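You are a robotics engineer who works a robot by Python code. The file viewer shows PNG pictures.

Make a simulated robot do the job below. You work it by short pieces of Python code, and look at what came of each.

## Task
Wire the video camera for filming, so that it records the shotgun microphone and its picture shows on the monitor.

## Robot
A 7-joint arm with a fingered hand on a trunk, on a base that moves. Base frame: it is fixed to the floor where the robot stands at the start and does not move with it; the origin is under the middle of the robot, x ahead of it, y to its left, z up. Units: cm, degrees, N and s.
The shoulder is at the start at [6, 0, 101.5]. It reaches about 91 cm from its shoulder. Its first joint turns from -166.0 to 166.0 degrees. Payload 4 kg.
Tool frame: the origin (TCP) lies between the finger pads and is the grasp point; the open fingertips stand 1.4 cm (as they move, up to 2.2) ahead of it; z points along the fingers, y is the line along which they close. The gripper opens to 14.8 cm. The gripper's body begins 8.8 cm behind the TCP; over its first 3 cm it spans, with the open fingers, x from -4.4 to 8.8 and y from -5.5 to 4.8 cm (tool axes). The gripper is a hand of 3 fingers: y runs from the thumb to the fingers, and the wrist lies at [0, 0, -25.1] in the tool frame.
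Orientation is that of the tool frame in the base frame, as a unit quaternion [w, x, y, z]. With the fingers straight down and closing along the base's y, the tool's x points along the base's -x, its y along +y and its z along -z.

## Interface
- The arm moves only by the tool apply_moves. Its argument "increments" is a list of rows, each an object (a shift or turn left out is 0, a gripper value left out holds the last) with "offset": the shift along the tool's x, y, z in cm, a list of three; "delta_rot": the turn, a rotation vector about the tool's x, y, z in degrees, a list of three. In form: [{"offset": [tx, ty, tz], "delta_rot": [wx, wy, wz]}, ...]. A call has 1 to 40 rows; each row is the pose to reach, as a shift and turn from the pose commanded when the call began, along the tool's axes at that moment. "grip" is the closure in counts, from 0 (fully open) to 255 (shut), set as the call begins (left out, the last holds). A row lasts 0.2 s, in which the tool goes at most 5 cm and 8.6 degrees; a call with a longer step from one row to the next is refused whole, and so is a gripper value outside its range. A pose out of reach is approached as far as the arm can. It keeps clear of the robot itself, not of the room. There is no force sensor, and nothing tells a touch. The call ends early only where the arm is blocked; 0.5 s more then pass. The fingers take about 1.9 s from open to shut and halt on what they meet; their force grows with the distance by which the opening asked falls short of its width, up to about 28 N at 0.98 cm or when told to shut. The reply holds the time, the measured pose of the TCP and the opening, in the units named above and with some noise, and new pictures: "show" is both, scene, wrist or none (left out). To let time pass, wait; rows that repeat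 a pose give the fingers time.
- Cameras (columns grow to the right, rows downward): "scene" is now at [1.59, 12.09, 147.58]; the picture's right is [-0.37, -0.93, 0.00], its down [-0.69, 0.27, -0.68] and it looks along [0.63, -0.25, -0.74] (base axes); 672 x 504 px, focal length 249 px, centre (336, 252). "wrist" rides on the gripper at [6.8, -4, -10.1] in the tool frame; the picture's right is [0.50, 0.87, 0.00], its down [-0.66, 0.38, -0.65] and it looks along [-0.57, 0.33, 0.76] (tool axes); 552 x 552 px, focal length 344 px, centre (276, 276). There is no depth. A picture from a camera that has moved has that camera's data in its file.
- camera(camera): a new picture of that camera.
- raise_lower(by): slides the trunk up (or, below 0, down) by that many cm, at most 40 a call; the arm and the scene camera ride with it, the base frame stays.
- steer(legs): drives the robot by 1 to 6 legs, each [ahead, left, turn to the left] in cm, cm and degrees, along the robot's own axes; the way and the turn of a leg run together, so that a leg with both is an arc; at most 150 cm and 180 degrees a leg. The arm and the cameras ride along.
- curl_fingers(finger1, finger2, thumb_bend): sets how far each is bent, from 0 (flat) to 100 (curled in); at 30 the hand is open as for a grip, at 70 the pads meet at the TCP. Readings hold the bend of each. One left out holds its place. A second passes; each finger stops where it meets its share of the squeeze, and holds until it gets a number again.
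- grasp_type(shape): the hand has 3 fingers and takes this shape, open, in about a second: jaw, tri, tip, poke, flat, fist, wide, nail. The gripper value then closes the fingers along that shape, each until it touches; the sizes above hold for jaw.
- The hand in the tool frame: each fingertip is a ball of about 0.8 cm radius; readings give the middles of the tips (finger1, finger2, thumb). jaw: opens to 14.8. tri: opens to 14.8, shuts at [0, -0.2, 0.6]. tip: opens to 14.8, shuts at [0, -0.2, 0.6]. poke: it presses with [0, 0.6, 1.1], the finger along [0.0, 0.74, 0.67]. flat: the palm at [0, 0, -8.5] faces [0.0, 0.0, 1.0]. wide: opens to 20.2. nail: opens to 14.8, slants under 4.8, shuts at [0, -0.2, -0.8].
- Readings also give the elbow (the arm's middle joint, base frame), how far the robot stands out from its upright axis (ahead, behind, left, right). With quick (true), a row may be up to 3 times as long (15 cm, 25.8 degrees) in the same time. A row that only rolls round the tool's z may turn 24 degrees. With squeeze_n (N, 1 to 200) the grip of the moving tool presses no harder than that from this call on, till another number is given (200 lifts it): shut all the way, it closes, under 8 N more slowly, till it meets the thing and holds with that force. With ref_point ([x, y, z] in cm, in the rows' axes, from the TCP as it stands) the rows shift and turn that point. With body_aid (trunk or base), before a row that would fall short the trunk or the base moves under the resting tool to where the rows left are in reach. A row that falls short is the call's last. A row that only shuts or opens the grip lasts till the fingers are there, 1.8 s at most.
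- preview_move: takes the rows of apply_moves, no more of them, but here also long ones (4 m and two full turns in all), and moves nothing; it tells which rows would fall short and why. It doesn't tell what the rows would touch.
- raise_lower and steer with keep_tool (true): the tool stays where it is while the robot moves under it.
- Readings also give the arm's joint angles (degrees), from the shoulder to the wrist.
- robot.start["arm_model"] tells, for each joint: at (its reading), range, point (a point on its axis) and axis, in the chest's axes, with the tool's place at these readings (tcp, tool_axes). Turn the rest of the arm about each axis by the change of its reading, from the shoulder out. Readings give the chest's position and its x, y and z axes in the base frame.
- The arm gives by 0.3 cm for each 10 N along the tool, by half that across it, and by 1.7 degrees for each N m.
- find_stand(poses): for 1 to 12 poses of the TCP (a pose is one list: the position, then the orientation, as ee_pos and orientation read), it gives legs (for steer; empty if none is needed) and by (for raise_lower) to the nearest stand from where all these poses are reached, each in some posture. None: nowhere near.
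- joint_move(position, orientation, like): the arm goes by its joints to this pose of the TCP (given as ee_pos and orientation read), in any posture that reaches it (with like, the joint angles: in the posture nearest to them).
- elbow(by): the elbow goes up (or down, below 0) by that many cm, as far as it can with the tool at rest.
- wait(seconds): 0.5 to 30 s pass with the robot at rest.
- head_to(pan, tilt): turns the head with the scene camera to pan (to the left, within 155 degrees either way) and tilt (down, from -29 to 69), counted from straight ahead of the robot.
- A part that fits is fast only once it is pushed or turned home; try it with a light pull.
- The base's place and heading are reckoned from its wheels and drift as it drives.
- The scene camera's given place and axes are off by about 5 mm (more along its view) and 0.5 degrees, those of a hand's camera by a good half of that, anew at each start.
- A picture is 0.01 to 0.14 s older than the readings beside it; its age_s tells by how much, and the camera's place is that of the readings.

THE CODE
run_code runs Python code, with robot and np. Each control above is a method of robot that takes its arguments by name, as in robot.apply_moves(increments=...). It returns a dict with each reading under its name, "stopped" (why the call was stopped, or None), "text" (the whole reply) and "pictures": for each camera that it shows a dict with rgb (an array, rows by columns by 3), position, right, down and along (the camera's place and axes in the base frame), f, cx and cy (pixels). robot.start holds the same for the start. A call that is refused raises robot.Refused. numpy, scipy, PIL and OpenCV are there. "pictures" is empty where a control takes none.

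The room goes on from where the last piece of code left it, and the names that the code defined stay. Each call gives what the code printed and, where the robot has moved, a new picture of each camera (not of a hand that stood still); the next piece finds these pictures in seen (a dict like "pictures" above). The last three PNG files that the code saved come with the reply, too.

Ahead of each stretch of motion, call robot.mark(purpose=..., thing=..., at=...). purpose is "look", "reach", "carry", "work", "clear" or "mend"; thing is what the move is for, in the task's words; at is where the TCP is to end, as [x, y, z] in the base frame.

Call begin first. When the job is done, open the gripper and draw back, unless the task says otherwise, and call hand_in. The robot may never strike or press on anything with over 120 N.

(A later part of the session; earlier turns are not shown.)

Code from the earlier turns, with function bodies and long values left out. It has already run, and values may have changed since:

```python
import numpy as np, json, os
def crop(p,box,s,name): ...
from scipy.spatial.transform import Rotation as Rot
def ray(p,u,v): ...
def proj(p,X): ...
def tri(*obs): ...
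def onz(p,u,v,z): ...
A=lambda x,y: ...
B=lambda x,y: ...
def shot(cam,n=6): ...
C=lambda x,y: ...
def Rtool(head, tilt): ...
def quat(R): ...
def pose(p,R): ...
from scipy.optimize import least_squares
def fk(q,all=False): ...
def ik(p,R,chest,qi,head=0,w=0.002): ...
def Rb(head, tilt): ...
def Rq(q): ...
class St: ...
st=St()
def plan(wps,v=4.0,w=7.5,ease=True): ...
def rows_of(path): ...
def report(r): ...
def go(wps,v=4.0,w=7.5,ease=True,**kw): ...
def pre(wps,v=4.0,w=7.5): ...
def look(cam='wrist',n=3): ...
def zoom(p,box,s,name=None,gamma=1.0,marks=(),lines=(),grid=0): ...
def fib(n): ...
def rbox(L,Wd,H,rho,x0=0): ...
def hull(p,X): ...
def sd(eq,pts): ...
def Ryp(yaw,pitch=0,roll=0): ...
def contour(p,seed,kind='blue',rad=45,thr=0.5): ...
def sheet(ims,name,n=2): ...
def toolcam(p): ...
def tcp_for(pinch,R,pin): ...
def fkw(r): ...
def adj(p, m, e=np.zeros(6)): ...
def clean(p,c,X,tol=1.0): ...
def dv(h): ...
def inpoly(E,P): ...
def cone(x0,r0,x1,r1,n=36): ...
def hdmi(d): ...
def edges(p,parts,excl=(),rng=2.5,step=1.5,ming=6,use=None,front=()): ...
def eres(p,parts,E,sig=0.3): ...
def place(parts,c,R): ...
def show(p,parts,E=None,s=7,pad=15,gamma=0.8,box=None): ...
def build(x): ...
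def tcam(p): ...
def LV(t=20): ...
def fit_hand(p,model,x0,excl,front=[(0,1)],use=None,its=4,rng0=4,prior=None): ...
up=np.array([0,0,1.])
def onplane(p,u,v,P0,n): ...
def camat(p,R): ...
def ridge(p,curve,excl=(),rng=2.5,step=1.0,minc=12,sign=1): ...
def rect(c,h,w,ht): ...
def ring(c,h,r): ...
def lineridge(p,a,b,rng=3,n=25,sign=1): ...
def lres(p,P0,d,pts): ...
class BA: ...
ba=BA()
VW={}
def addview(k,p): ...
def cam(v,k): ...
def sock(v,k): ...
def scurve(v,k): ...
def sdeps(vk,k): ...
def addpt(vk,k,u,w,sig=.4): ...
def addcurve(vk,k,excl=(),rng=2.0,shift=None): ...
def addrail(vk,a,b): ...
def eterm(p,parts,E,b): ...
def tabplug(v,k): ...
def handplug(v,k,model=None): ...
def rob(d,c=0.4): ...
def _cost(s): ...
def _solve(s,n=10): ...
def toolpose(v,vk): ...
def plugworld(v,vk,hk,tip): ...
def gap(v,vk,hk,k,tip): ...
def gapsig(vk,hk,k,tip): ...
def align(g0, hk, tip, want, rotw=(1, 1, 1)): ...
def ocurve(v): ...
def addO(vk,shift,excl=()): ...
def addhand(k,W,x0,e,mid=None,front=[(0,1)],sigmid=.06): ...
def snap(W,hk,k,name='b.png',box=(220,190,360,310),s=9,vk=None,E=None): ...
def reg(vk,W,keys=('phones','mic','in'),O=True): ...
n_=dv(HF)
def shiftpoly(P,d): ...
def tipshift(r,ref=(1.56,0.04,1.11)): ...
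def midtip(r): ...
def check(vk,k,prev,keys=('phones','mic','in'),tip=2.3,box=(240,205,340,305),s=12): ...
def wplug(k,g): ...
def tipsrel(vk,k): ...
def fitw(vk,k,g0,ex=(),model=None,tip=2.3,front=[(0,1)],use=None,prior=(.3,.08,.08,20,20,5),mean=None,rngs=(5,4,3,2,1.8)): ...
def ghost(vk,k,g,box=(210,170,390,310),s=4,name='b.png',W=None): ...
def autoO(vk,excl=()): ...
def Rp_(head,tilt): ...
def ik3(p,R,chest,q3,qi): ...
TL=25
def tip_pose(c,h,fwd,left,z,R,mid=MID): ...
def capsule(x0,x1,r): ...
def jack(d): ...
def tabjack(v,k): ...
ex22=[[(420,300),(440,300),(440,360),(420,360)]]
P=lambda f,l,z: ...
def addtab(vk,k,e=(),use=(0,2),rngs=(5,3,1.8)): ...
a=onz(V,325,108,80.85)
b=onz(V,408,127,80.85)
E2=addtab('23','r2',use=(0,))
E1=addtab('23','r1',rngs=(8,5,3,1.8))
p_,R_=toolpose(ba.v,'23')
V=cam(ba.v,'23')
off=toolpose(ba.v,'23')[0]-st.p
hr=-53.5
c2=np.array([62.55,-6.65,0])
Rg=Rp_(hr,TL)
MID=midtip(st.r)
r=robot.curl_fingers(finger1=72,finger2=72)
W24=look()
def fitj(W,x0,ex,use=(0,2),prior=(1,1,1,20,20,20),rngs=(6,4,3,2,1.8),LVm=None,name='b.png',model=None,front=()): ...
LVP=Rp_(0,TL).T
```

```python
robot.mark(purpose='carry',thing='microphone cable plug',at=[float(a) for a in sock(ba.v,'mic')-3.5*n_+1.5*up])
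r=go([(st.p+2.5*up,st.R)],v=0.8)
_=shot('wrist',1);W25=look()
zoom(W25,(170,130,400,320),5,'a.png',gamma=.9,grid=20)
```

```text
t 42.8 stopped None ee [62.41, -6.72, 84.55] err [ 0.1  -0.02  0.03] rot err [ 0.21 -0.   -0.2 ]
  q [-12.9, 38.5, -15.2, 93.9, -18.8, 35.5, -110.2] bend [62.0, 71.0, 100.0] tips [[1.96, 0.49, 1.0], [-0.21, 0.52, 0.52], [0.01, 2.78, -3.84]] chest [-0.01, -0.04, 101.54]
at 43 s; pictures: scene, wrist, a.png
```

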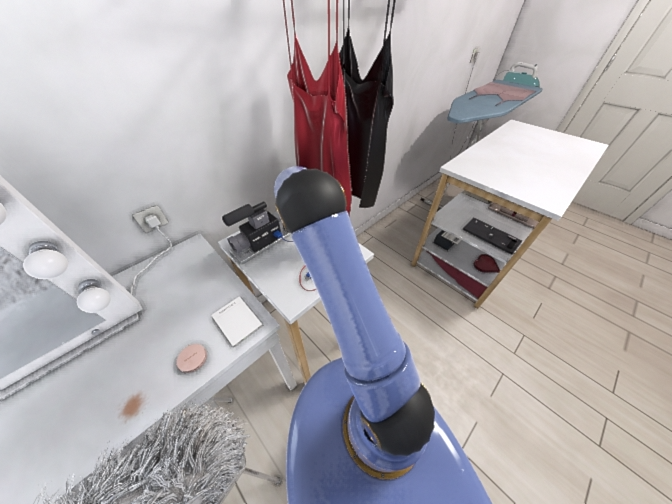

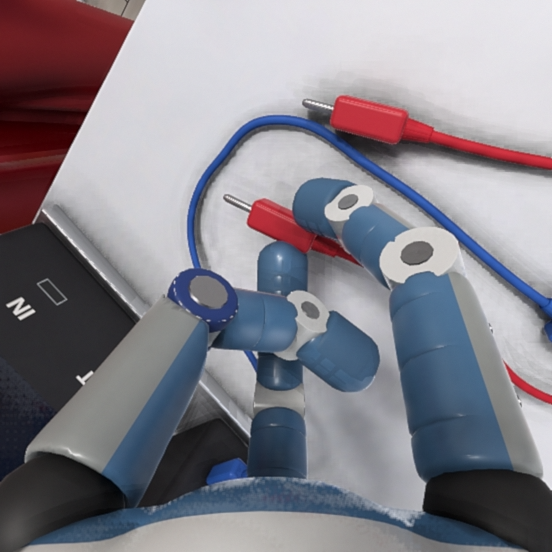

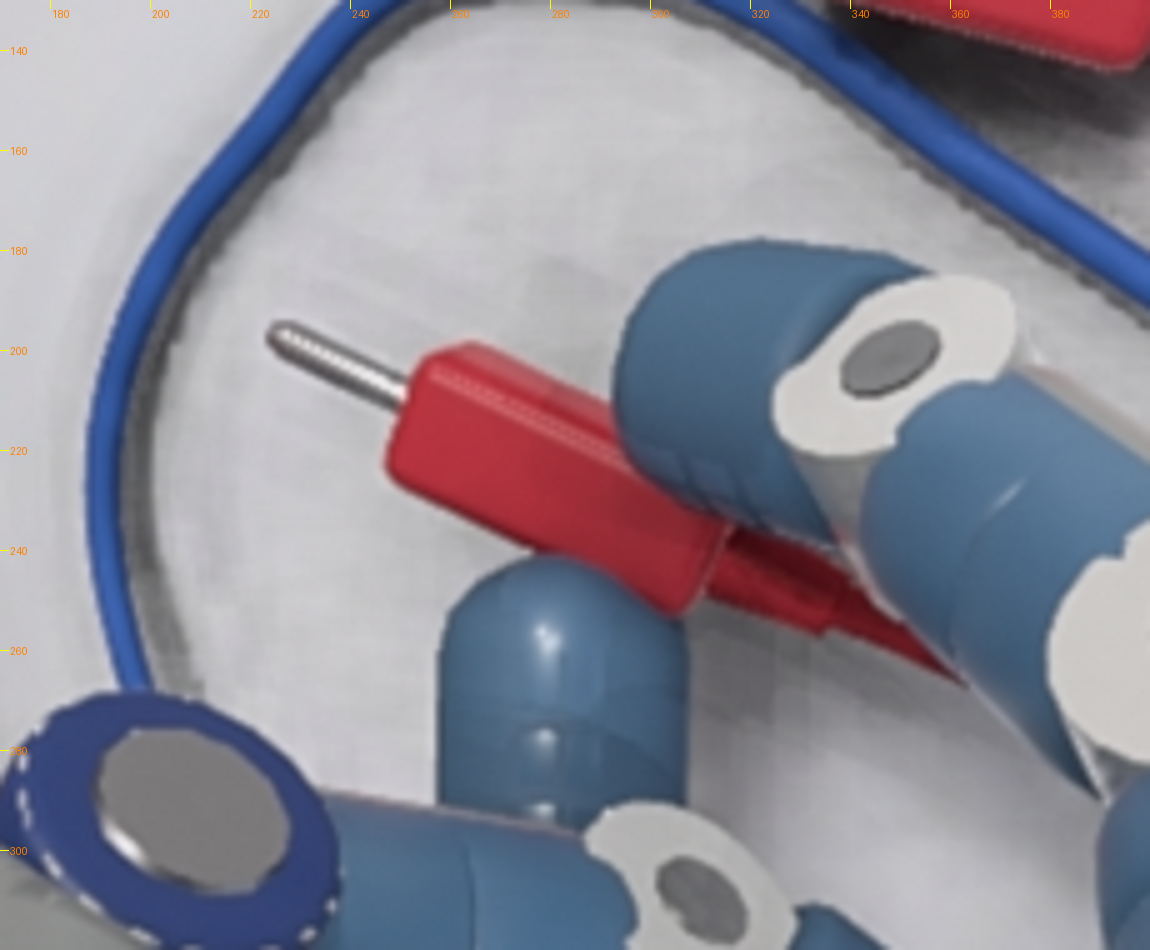

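```python
exj=[[(289,175),(289,215),(296,229),(312,238),(340,248),(370,275),(400,275),(400,175)],[(255,255),(268,238),(290,240),(304,255),(304,290),(255,290)]]
T=adj(toolcam(W25),ba.v['m']);o,d=ray(T,281,226);c0=o+d*(0.8-o[0])/d[0];print(c0)
xj,E=fitj(W25,np.r_[c0,15,0,0],exj)
tp=np.array(st.r['fingertips'][:2]);print('tips in plug frame',((LVP@Ryp(*xj[3:])).T@(tp-xj[:3]).T).T)
```

```text
[ 0.8  -0.18  0.83]
in hand [ 0.62  0.06  1.31 14.31 -1.01  9.88] +- [0.02 0.01 0.03 0.69 1.41 0.79]
tips in plug frame [[-0.84 -1.14  0.29]
 [-0.53  1.06  0.34]]
at 43 s; pictures: b.png
```

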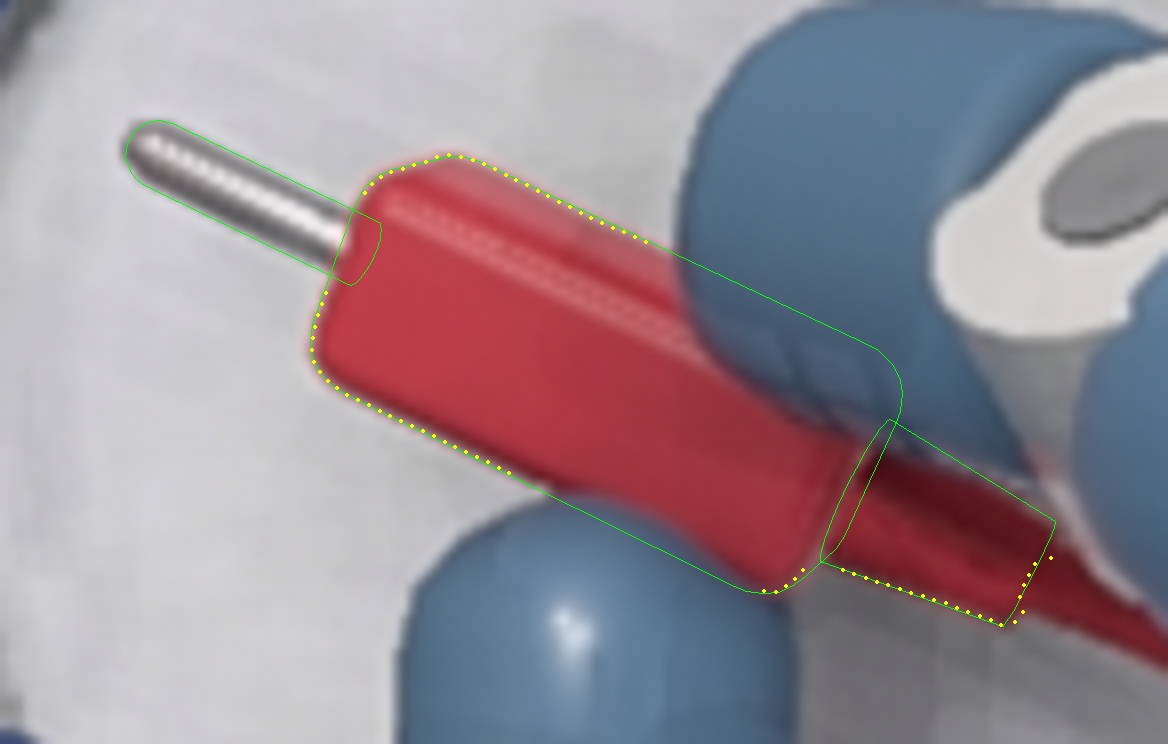

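```python
HF=ba.v['h'][0];n_=dv(HF);l_=dv(HF+90)
def pose_for(x,k,g,tip=2.8,L=None,keep_roll=True):
    L=LVP if L is None else L
    Rw=Ryp(HF+g[3],g[4],x[5] if keep_roll else g[5])@(L@Ryp(*x[3:])).T
    return sock(ba.v,k)+Ryp(HF)@np.array(g[:3])-Rw@(x[:3]+L@Ryp(*x[3:])@[tip,0,0]),Rw
p1,R1=pose_for(xj,'mic',[-5,-4,3.2,-25,0]);p2,R2=pose_for(xj,'mic',[-3.2,0,2,-2,0]);p3,R3=pose_for(xj,'mic',[-1.8,0,0.2,0,0])
wps=[(st.p+[0,1,3],Rot.from_euler('z',8,degrees=True).as_matrix()@st.R),(p1,R1),(p2,R2),(p3,R3)];print(p1,p2,p3)
pre(wps,v=3)
```

```text
[63.86  6.26 89.4 ] [63.93  9.36 88.2 ] [65.25  9.77 86.4 ]
every row is in reach
fingertips at the last pose, as now bent (base frame): [[65.6, 7.8, 85.3], [65.1, 10.0, 85.7], [61.2, 9.2, 88.7]]
at 43 s; pictures: scene, wrist
```

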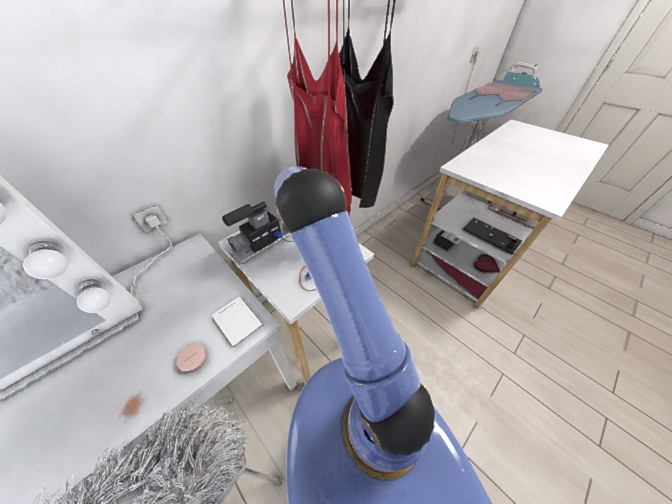

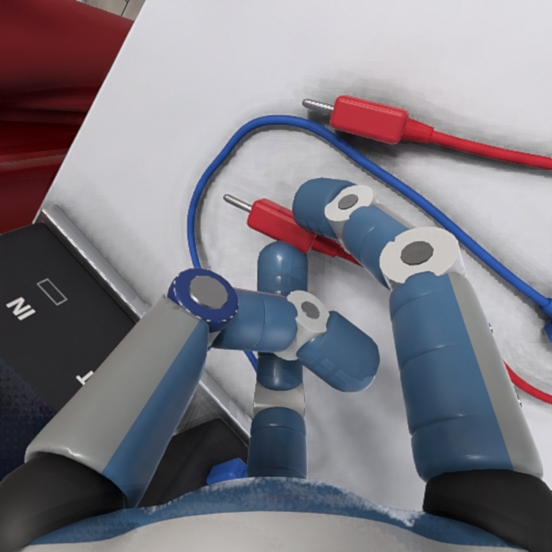

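```python
r=go(wps,v=3)
print(r['text'])
_=shot('wrist',1);W26=look();S26=look('scene')
zoom(W26,(60,60,400,320),3.8,'a.png',gamma=.7,grid=20);crop(S26,(220,180,390,320),7,'b.png')
```

```text
t 45.3 stopped None ee [65.36, 9.66, 86.18] err [ 0.11 -0.11 -0.22] rot err [-0.12  0.16  0.05]
  q [3.1, 36.0, 17.4, 95.7, -25.0, 25.4, -158.5] bend [62.0, 71.0, 100.0] tips [[1.96, 0.49, 1.0], [-0.21, 0.52, 0.52], [0.01, 2.78, -3.84]] chest [-0.01, -0.08, 101.35]
time: 45.3
ee_pos: [65.36, 9.66, 86.18]
orientation: [-0.169, 0.734, -0.642, 0.146]
gripper_width: 4.28
shape: fingers
bend: [62.0, 71.0, 100.0]
fingertips: [[1.96, 0.49, 1.0], [-0.21, 0.52, 0.52], [0.01, 2.78, -3.84]]
joint angles: [3.1, 36.0, 17.4, 95.7, -25.0, 25.4, -158.5]
elbow: [28.49, -0.19, 126.4]
joints allow a turn about the tool's z of: [360.0, -40.0]
trunk travel left (down, up): [-45.0, 14.0]
robot x, y, heading: [0.18, 0.37, -0.1]
stands out: [67.2, 28.5, 31.3, 26.1]
chest position: [-0.01, -0.08, 101.35]
chest axes: [[1.0, 0.0, 0.0001], [0.0, 1.0, -0.0003], [-0.0001, 0.0003, 1.0]]
head pan, tilt: [-21.7, 47.5]
at 45 s; pictures: scene, wrist, a.png, b.png
```

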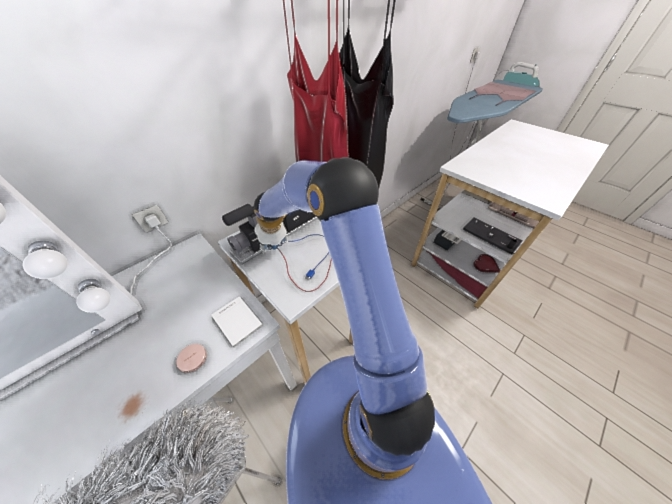

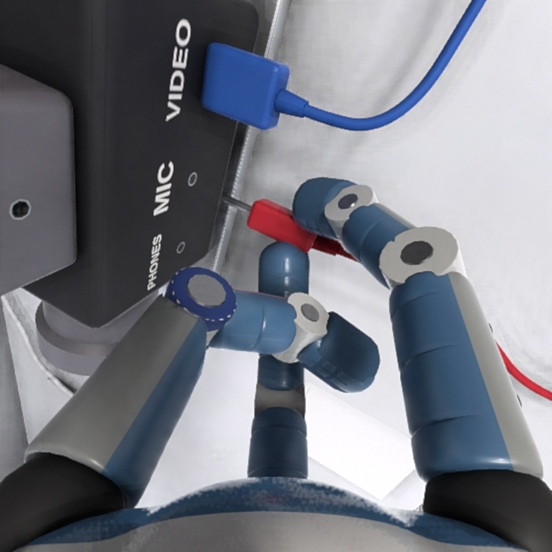

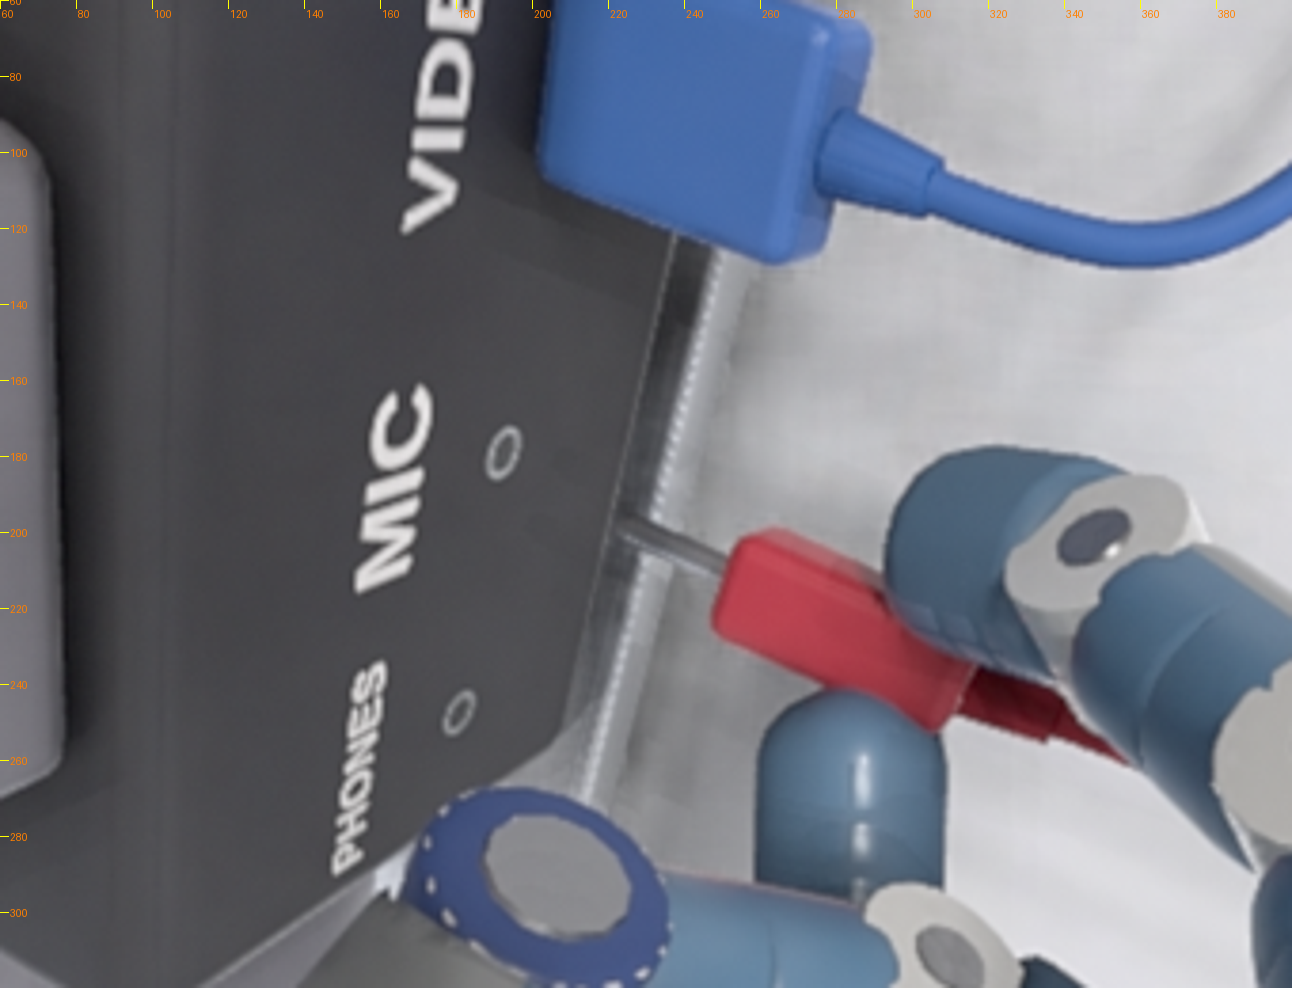

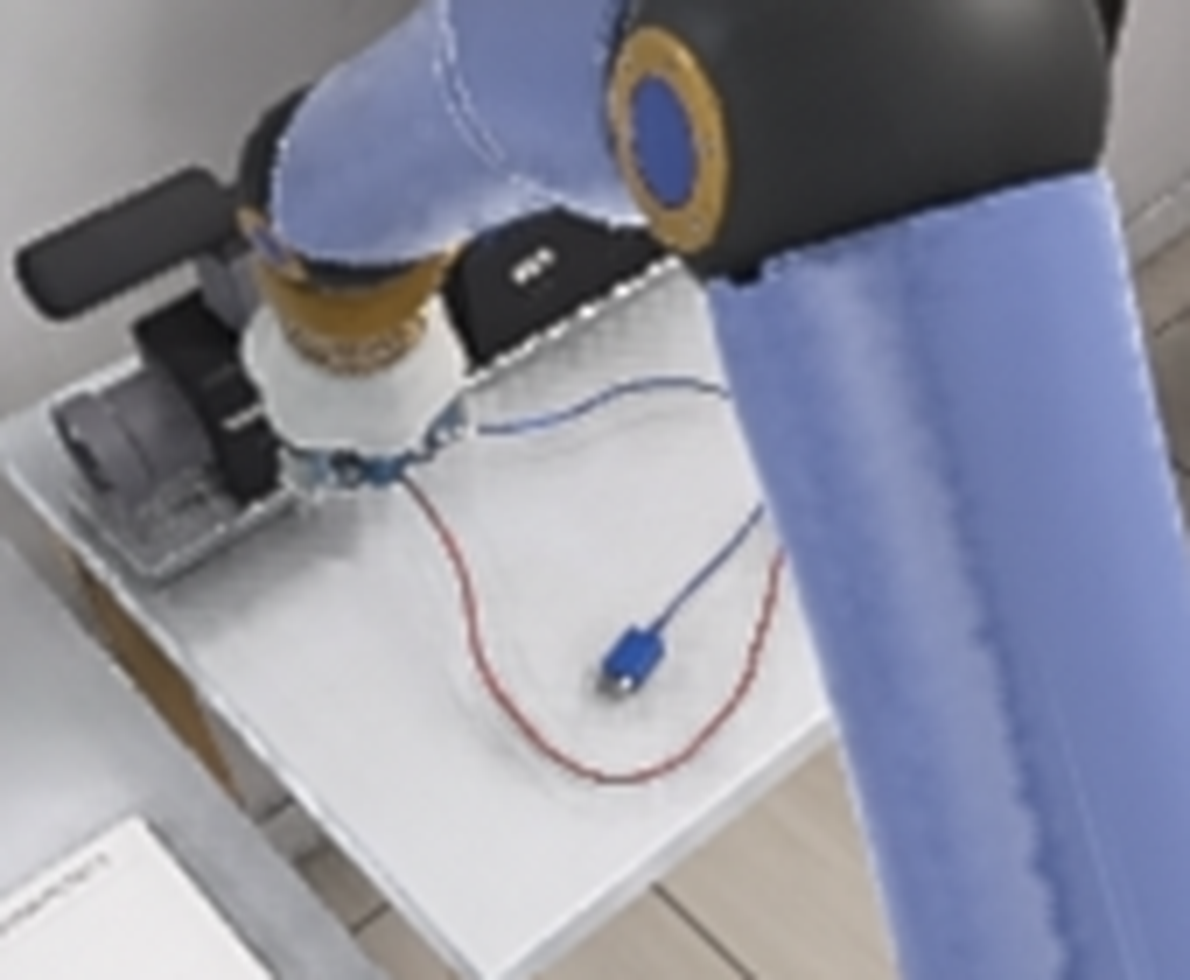

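```python
def handjack(v,k): return place(jack(v['J']),v[k][:3],LVP@Ryp(*v[k][3:]))
def addjack(k,W,x0,ex,sigc=.05,name='b.png'):
    x,E=fitj(W,x0,ex,name=name);ba.par(k,x,[1,1,1,20,20,20]);tp=np.array(W['r']['fingertips'][:2]).mean(0)
    ba.terms=[t for t in ba.terms if t[0]!=k]
    ba.terms.append((k,['m','J','eb',k],lambda v:np.r_[eterm(adj(toolcam(W),v['m']),handjack(v,k),E,v['eb'][0]),((LVP@Ryp(*v[k][3:])).T@(tp-v[k][:3]))[1]/sigc]))
def plugworld(v,vk,hk,tip):
    L=LVP if hk.startswith('p') else LV()
    p,R=toolpose(v,vk);Rp=R@L@Ryp(*v[hk][3:]);return p+R@v[hk][:3]+Rp@[tip,0,0],Rp
def align(g0,hk,tip,want,rotw=(1,1,1)):
    L=LVP if hk.startswith('p') else LV()
    Rf=Ryp(ba.v['h'][0]);tt=ba.v[hk][:3]+L@Ryp(*ba.v[hk][3:])@[tip,0,0]
    Rn=Rf@Ryp(*(g0[3:]*rotw)).T@Rf.T@st.R
    return st.p+st.R@tt+Rf@(np.array(want)-g0[:3])-Rn@tt,Rn
# drop early views of little worth to keep the fit quick
reg('26',W26,('mic','phones','out'));ba.solve(3);o=autoO('26')
addjack('p26',W26,xj,exj)
ba.solve(6);ba.rep(['m','h','video','mic','phones','out','rr','p26']);print({n:round(float(f(ba.v)@f(ba.v)),1) for n,d,f in ba.terms if '26' in n})
g0=gapsig('26','p26','mic',2.8)
gv=fitw('26','video',[.87,0,0,3,0,0],use=(0,2),prior=(.3,1,1,20,20,5),mean=(.9,.03,0,0,0,0),rngs=(4,3,2,1.8))
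```

```text
mic [189.45 179.81] [50.8  3.5 -1. ]
  phones [178.01 247.87] [37.5  3.  -0.5]
  out [ 15.63 210.32] [34.9  4.5 -0.5]
O [207.4   0.    0.5]
in hand [ 0.67  0.02  1.22 16.06 -1.09 10.7 ] +- [0.02 0.01 0.03 0.73 1.51 0.74]
m [ 0.07  0.12 -0.36 -0.13 -0.13 -0.26] +- [0.04 0.05 0.06 0.09 0.09 0.12]
h [21.97] +- [0.17]
video [71.59  7.22 84.97] +- [0.05 0.03 0.08]
mic [4.   0.01] +- [0.01 0.01]
phones [7.5 0. ] +- [0.02 0.01]
out [3.65 6.93 0.58] +- [0.02 0.03 0.02]
rr [0.26] +- [0.]
p26 [ 0.66  0.02  1.25 15.89 -0.73 10.23] +- [0.03 0.03 0.09 0.7  1.42 0.99]
{'cv26mic': 5.4, 'cv26phones': 4.7, 'cv26out': 17.3, 'O26': 4.3, 'p26': 11.2}
tip rel. socket (in, left, up | yaw, pitch, roll) [-1.7   0.07  0.18  1.58  0.08 10.  ] +- [0.03 0.04 0.08 0.69 1.43 0.99]
plug tip rel. socket [ 0.86  0.01  0.05  2.1  -0.81 -2.78] +- [0.02 0.01 0.02 0.18 1.09 0.67]
at 45 s; pictures: b.png, a.png
```

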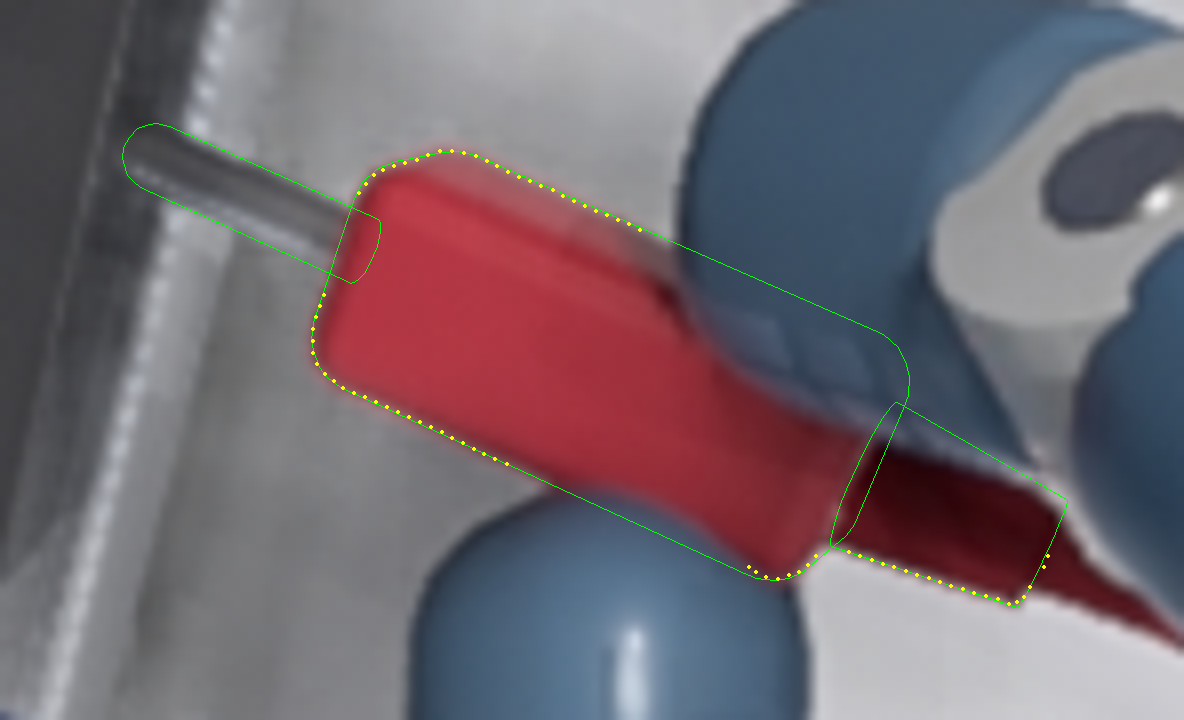

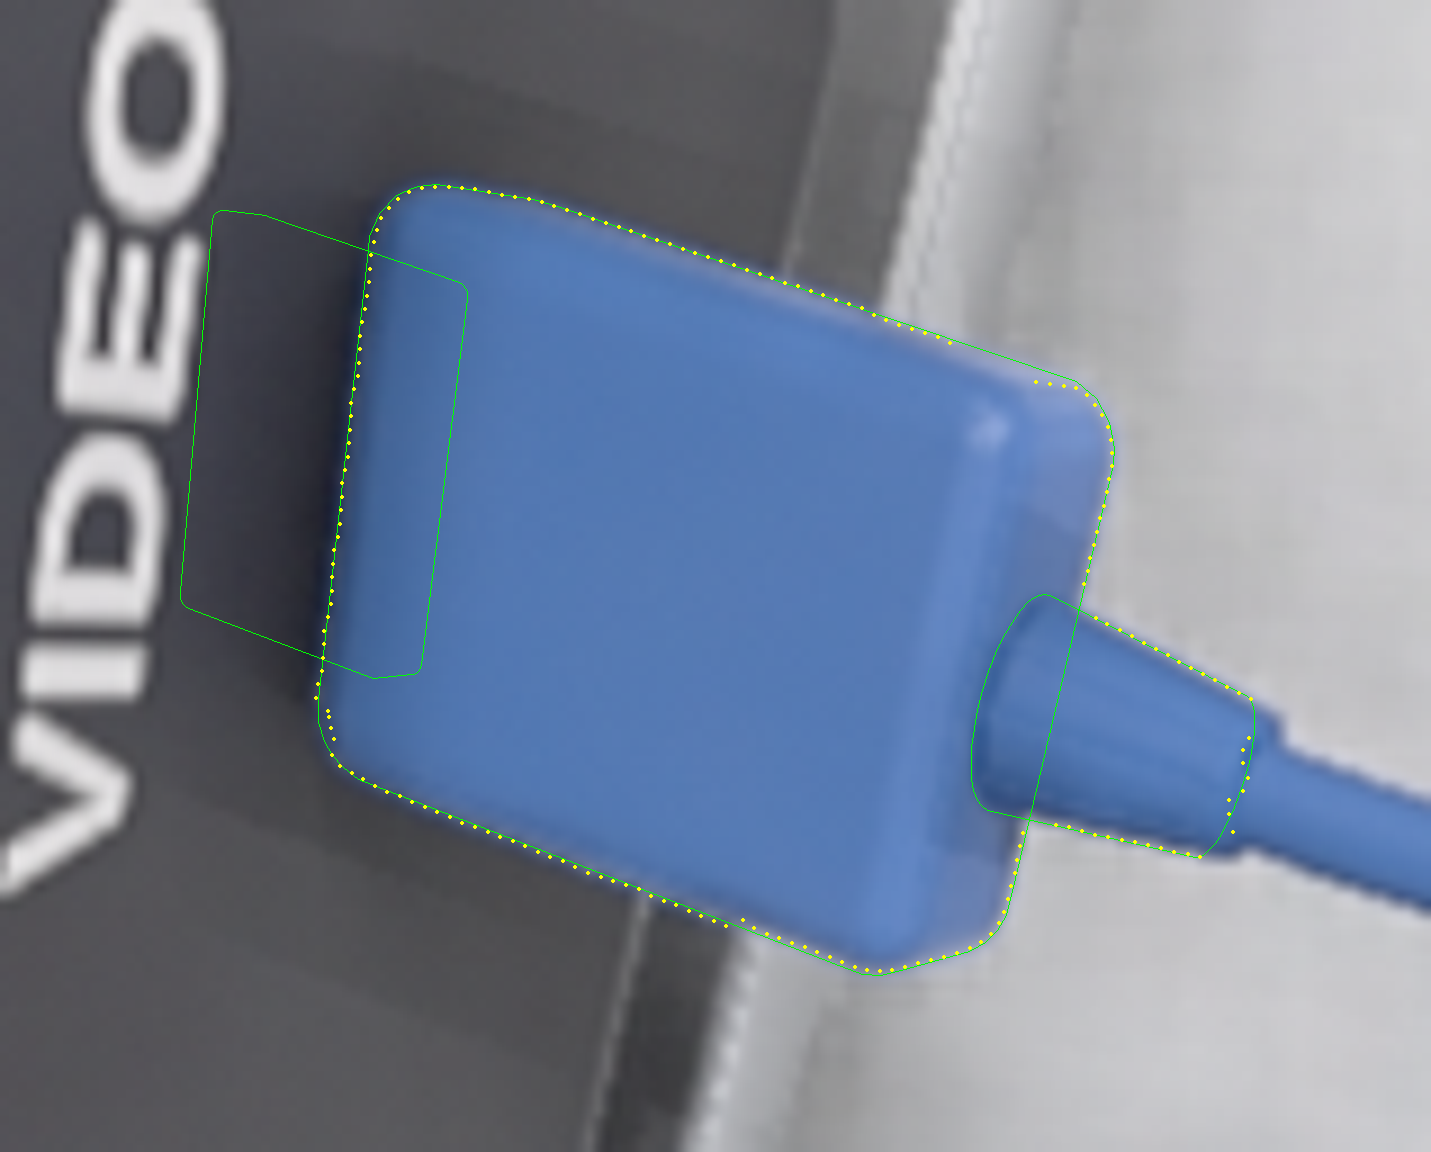

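```python
p,R=align(g0,'p26',2.8,[-0.2,0,0],(1,.5,0))
robot.mark(purpose='work',thing='microphone cable plug into the camera MIC socket',at=[float(a) for a in p+1.7*n_])
r=go([(p,R)],v=0.8)
def checkj(vk,k,prev,keys=('mic','phones','out'),box=(170,150,330,280),ex=None,O=True,s=5):
    _=shot('wrist',1);W=look();globals()['W'+vk]=W;reg(vk,W,keys);ba.solve(2)
    if O: autoO(vk)
    addjack('p'+vk,W,ba.v[prev].copy(),exj if ex is None else ex)
    ba.solve(4);g=gapsig(vk,'p'+vk,k,2.8);print('true-cmd',Ryp(HF).T@(toolpose(ba.v,vk)[0]-st.p))
    t=adj(toolcam(W),ba.v['m']);L=[hull(t,X)[0] for X in handjack(ba.v,'p'+vk)]+[hull(cam(ba.v,vk),scurve(ba.v,k))[0]]
    sheet([zoom(W,box,s,gamma=.55,lines=L,grid=20),zoom(W,box,s,gamma=.55)],'a.png');return g
g0=checkj('27','mic','p26',keys=('phones','out'),box=(195,170,275,240),s=10)
```

```text
t 46.1 stopped None ee [66.83, 10.26, 86.04] err [ 0.18 -0.09 -0.18] rot err [-0.27  0.14  0.17]
  q [1.4, 38.2, 16.5, 91.6, -25.2, 27.4, -156.9] bend [62.0, 71.0, 100.0] tips [[2.03, 0.32, 1.01], [-0.34, 0.56, 0.45], [0.01, 2.78, -3.84]] chest [0.0, -0.09, 101.35]
  phones [205.14 266.21] [22.4  2.5 -2. ]
  out [ 60.8  243.19] [35.3  1.  -2.5]
O [206.7   0.5  -0.5]
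in hand [ 0.68 -0.01  1.21 16.24 -1.04  9.  ] +- [0.02 0.01 0.03 0.66 1.35 0.82]
tip rel. socket (in, left, up | yaw, pitch, roll) [-0.17 -0.05  0.1   0.09  0.61  8.45] +- [0.02 0.04 0.08 0.66 1.37 1.08]
true-cmd [ 0.09 -0.06 -0.04]
at 46 s; pictures: scene, wrist, b.png, a.png
```

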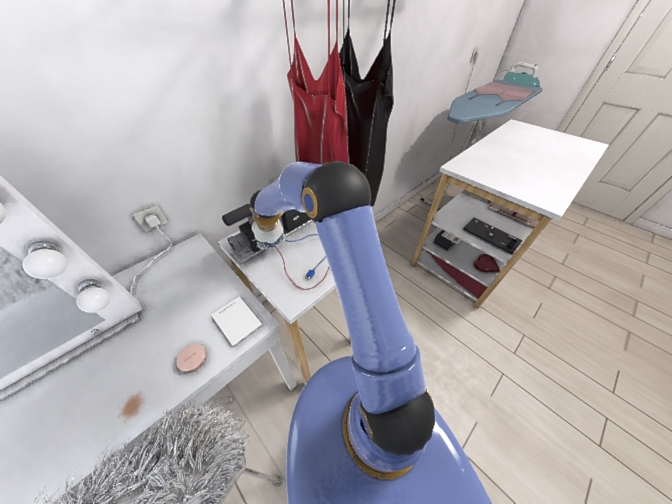

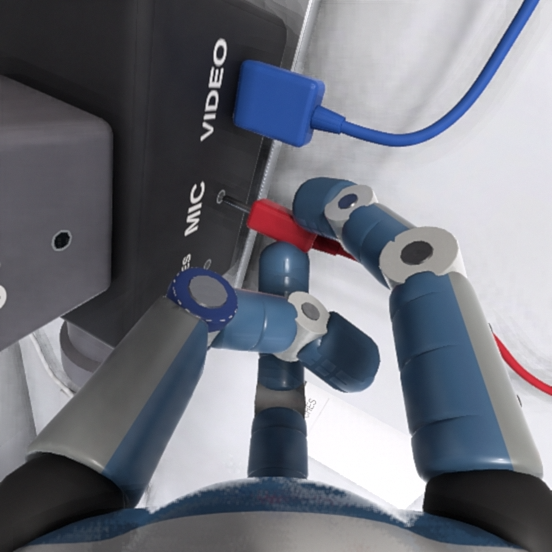

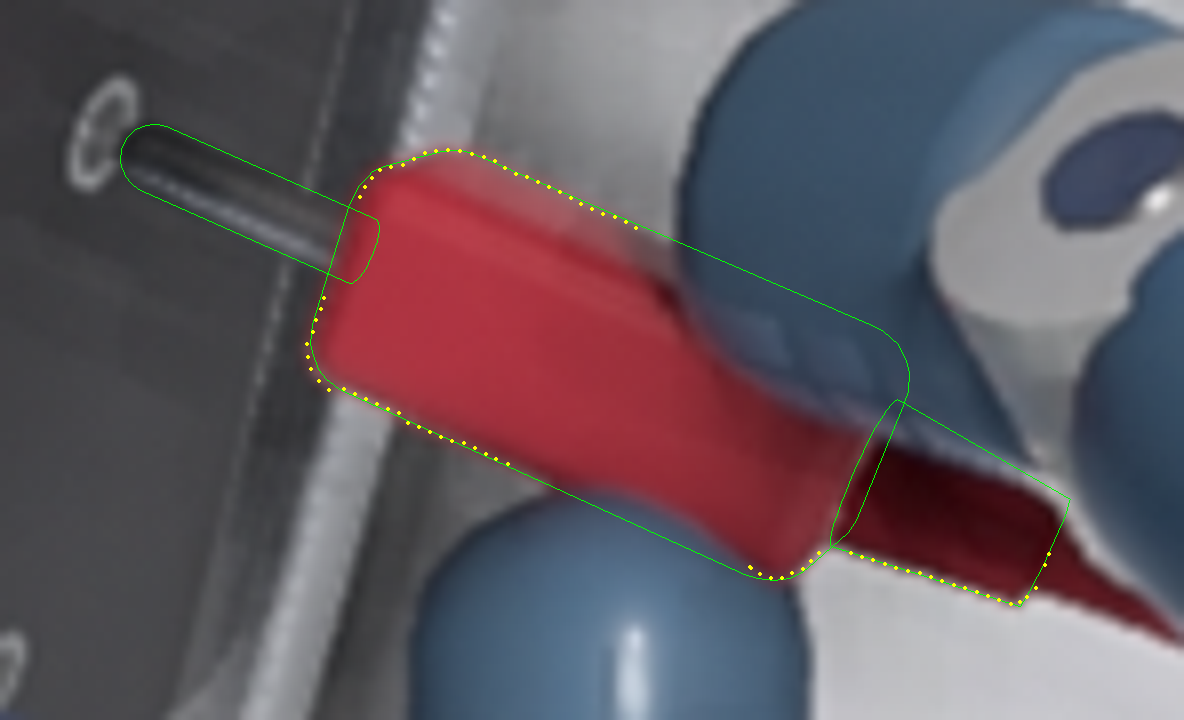

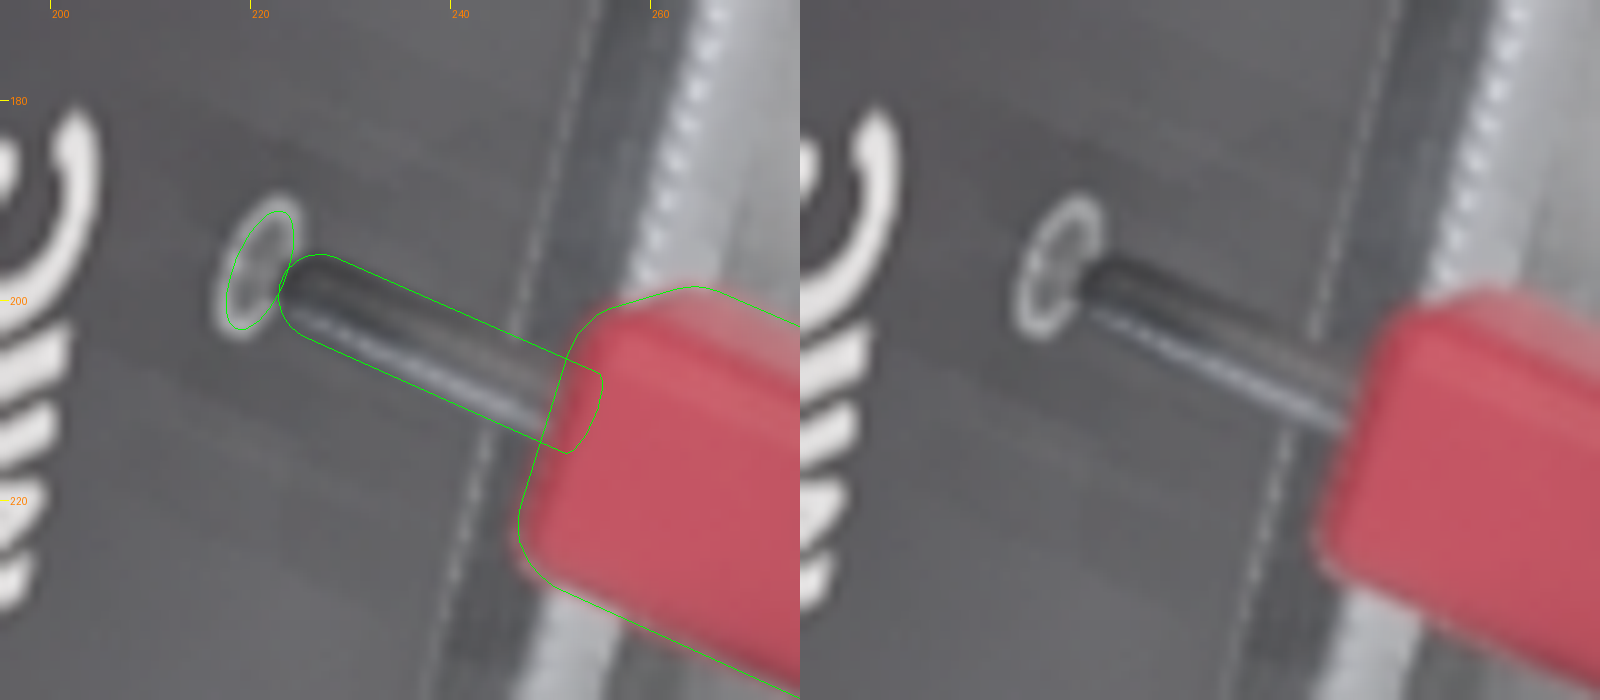

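```python
d=0.04*l_-0.08*up
r=go([(st.p+d,st.R),(st.p+d+0.75*n_,st.R)],v=0.25,ease=False)
g0=checkj('28','mic','p27',keys=('out',),box=(205,170,285,240),s=10)
```

```text
t 47.0 stopped None ee [67.25, 10.52, 86.11] err [-0.08 -0.15 -0.03] rot err [-0.27  0.14  0.17]
  q [0.9, 39.0, 16.5, 90.0, -25.3, 28.2, -156.7] bend [62.0, 71.0, 100.0] tips [[2.08, 0.44, 0.94], [-0.29, 0.56, 0.46], [0.01, 2.78, -3.84]] chest [0.0, -0.1, 101.35]
  out [ 80.61 251.27] [37.  1. -5.]
O [219.   -0.5   0.5]
in hand [ 0.66  0.15  1.35 12.74  3.67  8.8 ] +- [0.02 0.01 0.03 0.87 1.74 0.9 ]
tip rel. socket (in, left, up | yaw, pitch, roll) [ 0.34 -0.07  0.15 -2.9   4.41  8.69] +- [0.02 0.04 0.09 0.87 1.74 1.14]
true-cmd [-0.05  0.01  0.06]
at 47 s; pictures: scene, wrist, b.png, a.png
```

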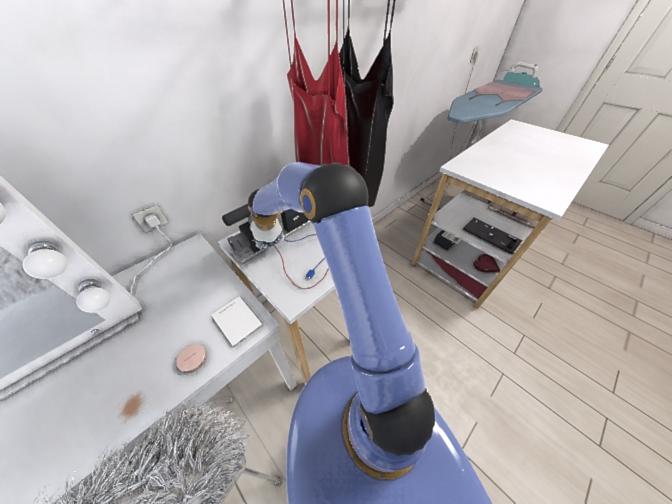

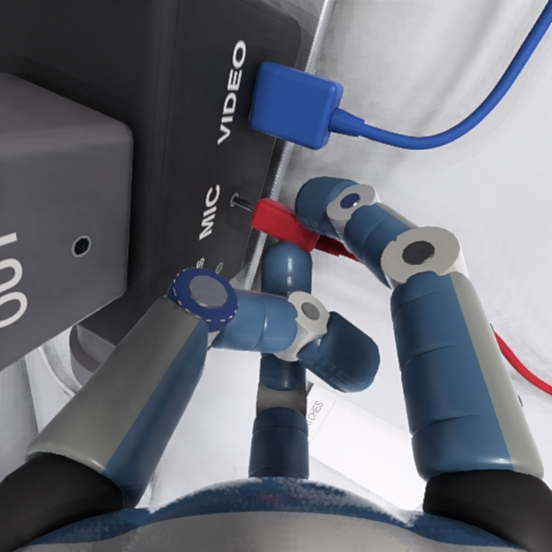

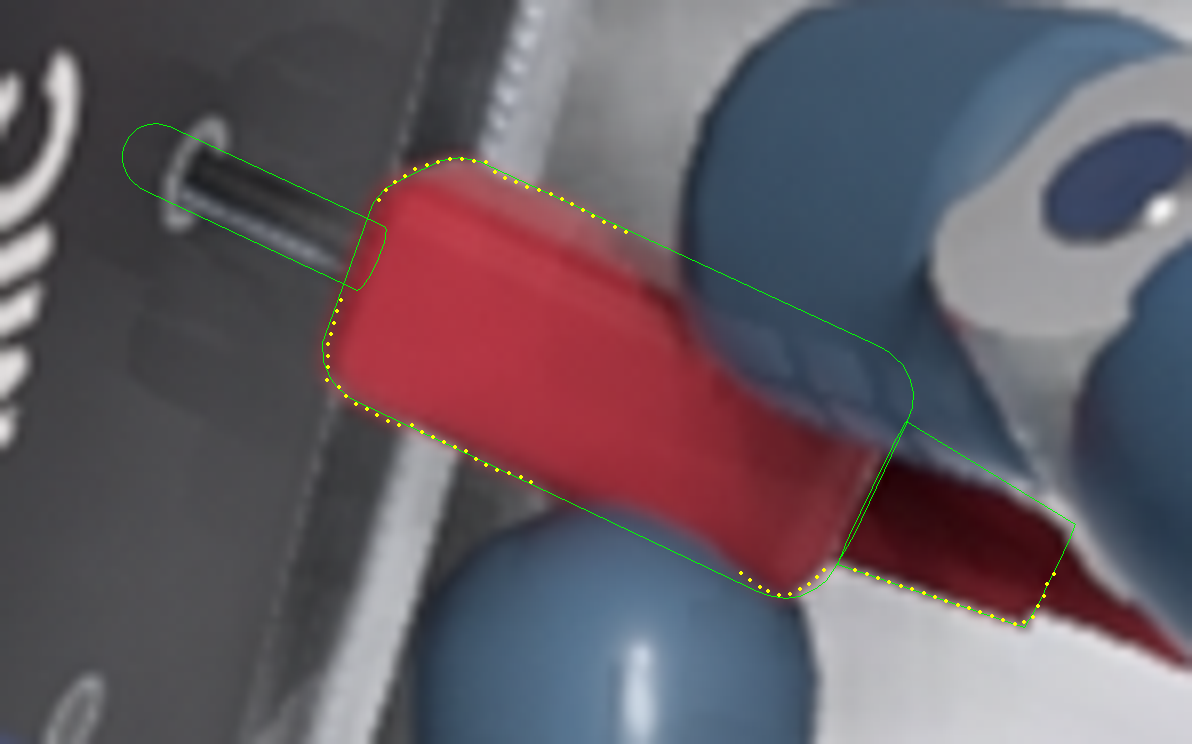

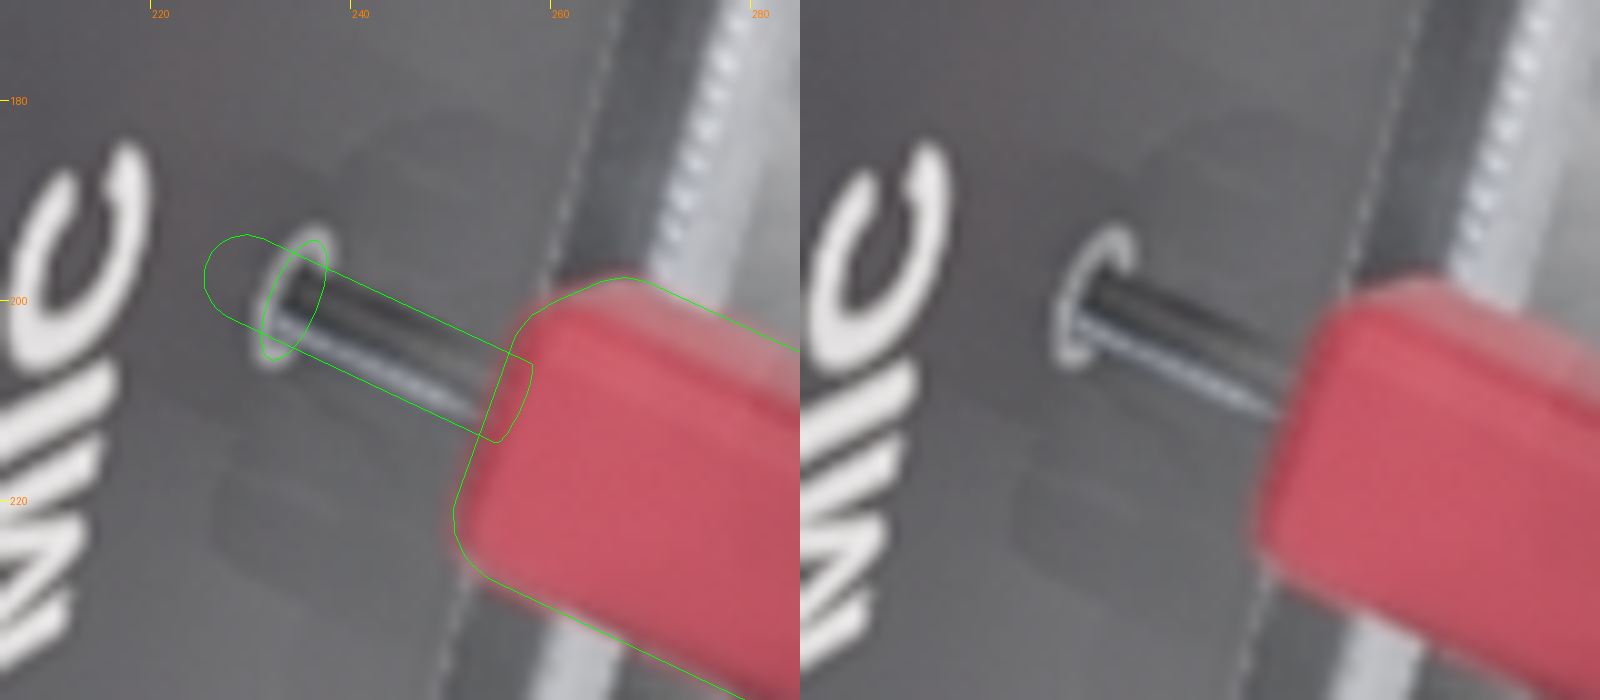

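```python
d=-0.09*l_+0.1*up
r=go([(st.p+d+0.1*n_,st.R),(st.p+d+0.75*n_,st.R)],v=0.25,ease=False)
g0=checkj('29','mic','p28',keys=('out',),box=(225,170,305,240),s=10)
```

```text
t 48.1 stopped None ee [67.95, 10.79, 86.25] err [-0.11 -0.08  0.01] rot err [-0.36  0.37  0.16]
  q [0.9, 40.0, 16.8, 87.7, -25.1, 29.8, -157.2] bend [61.0, 72.0, 100.0] tips [[2.15, 0.56, 1.13], [-0.05, 0.84, 0.36], [0.01, 2.78, -3.84]] chest [-0.03, -0.11, 101.35]
  out [109.86 259.88] [31.   1.5  0. ]
O [202.4   0.    0.5]
in hand [ 0.62  0.54  1.63 15.79  3.2   6.68] +- [0.03 0.02 0.05 0.84 1.77 1.17]
tip rel. socket (in, left, up | yaw, pitch, roll) [ 0.79 -0.   -0.01  0.58  2.97  8.11] +- [0.02 0.04 0.1  0.92 1.93 1.23]
true-cmd [-0.12 -0.04  0.19]
at 48 s; pictures: scene, wrist, b.png, a.png
```

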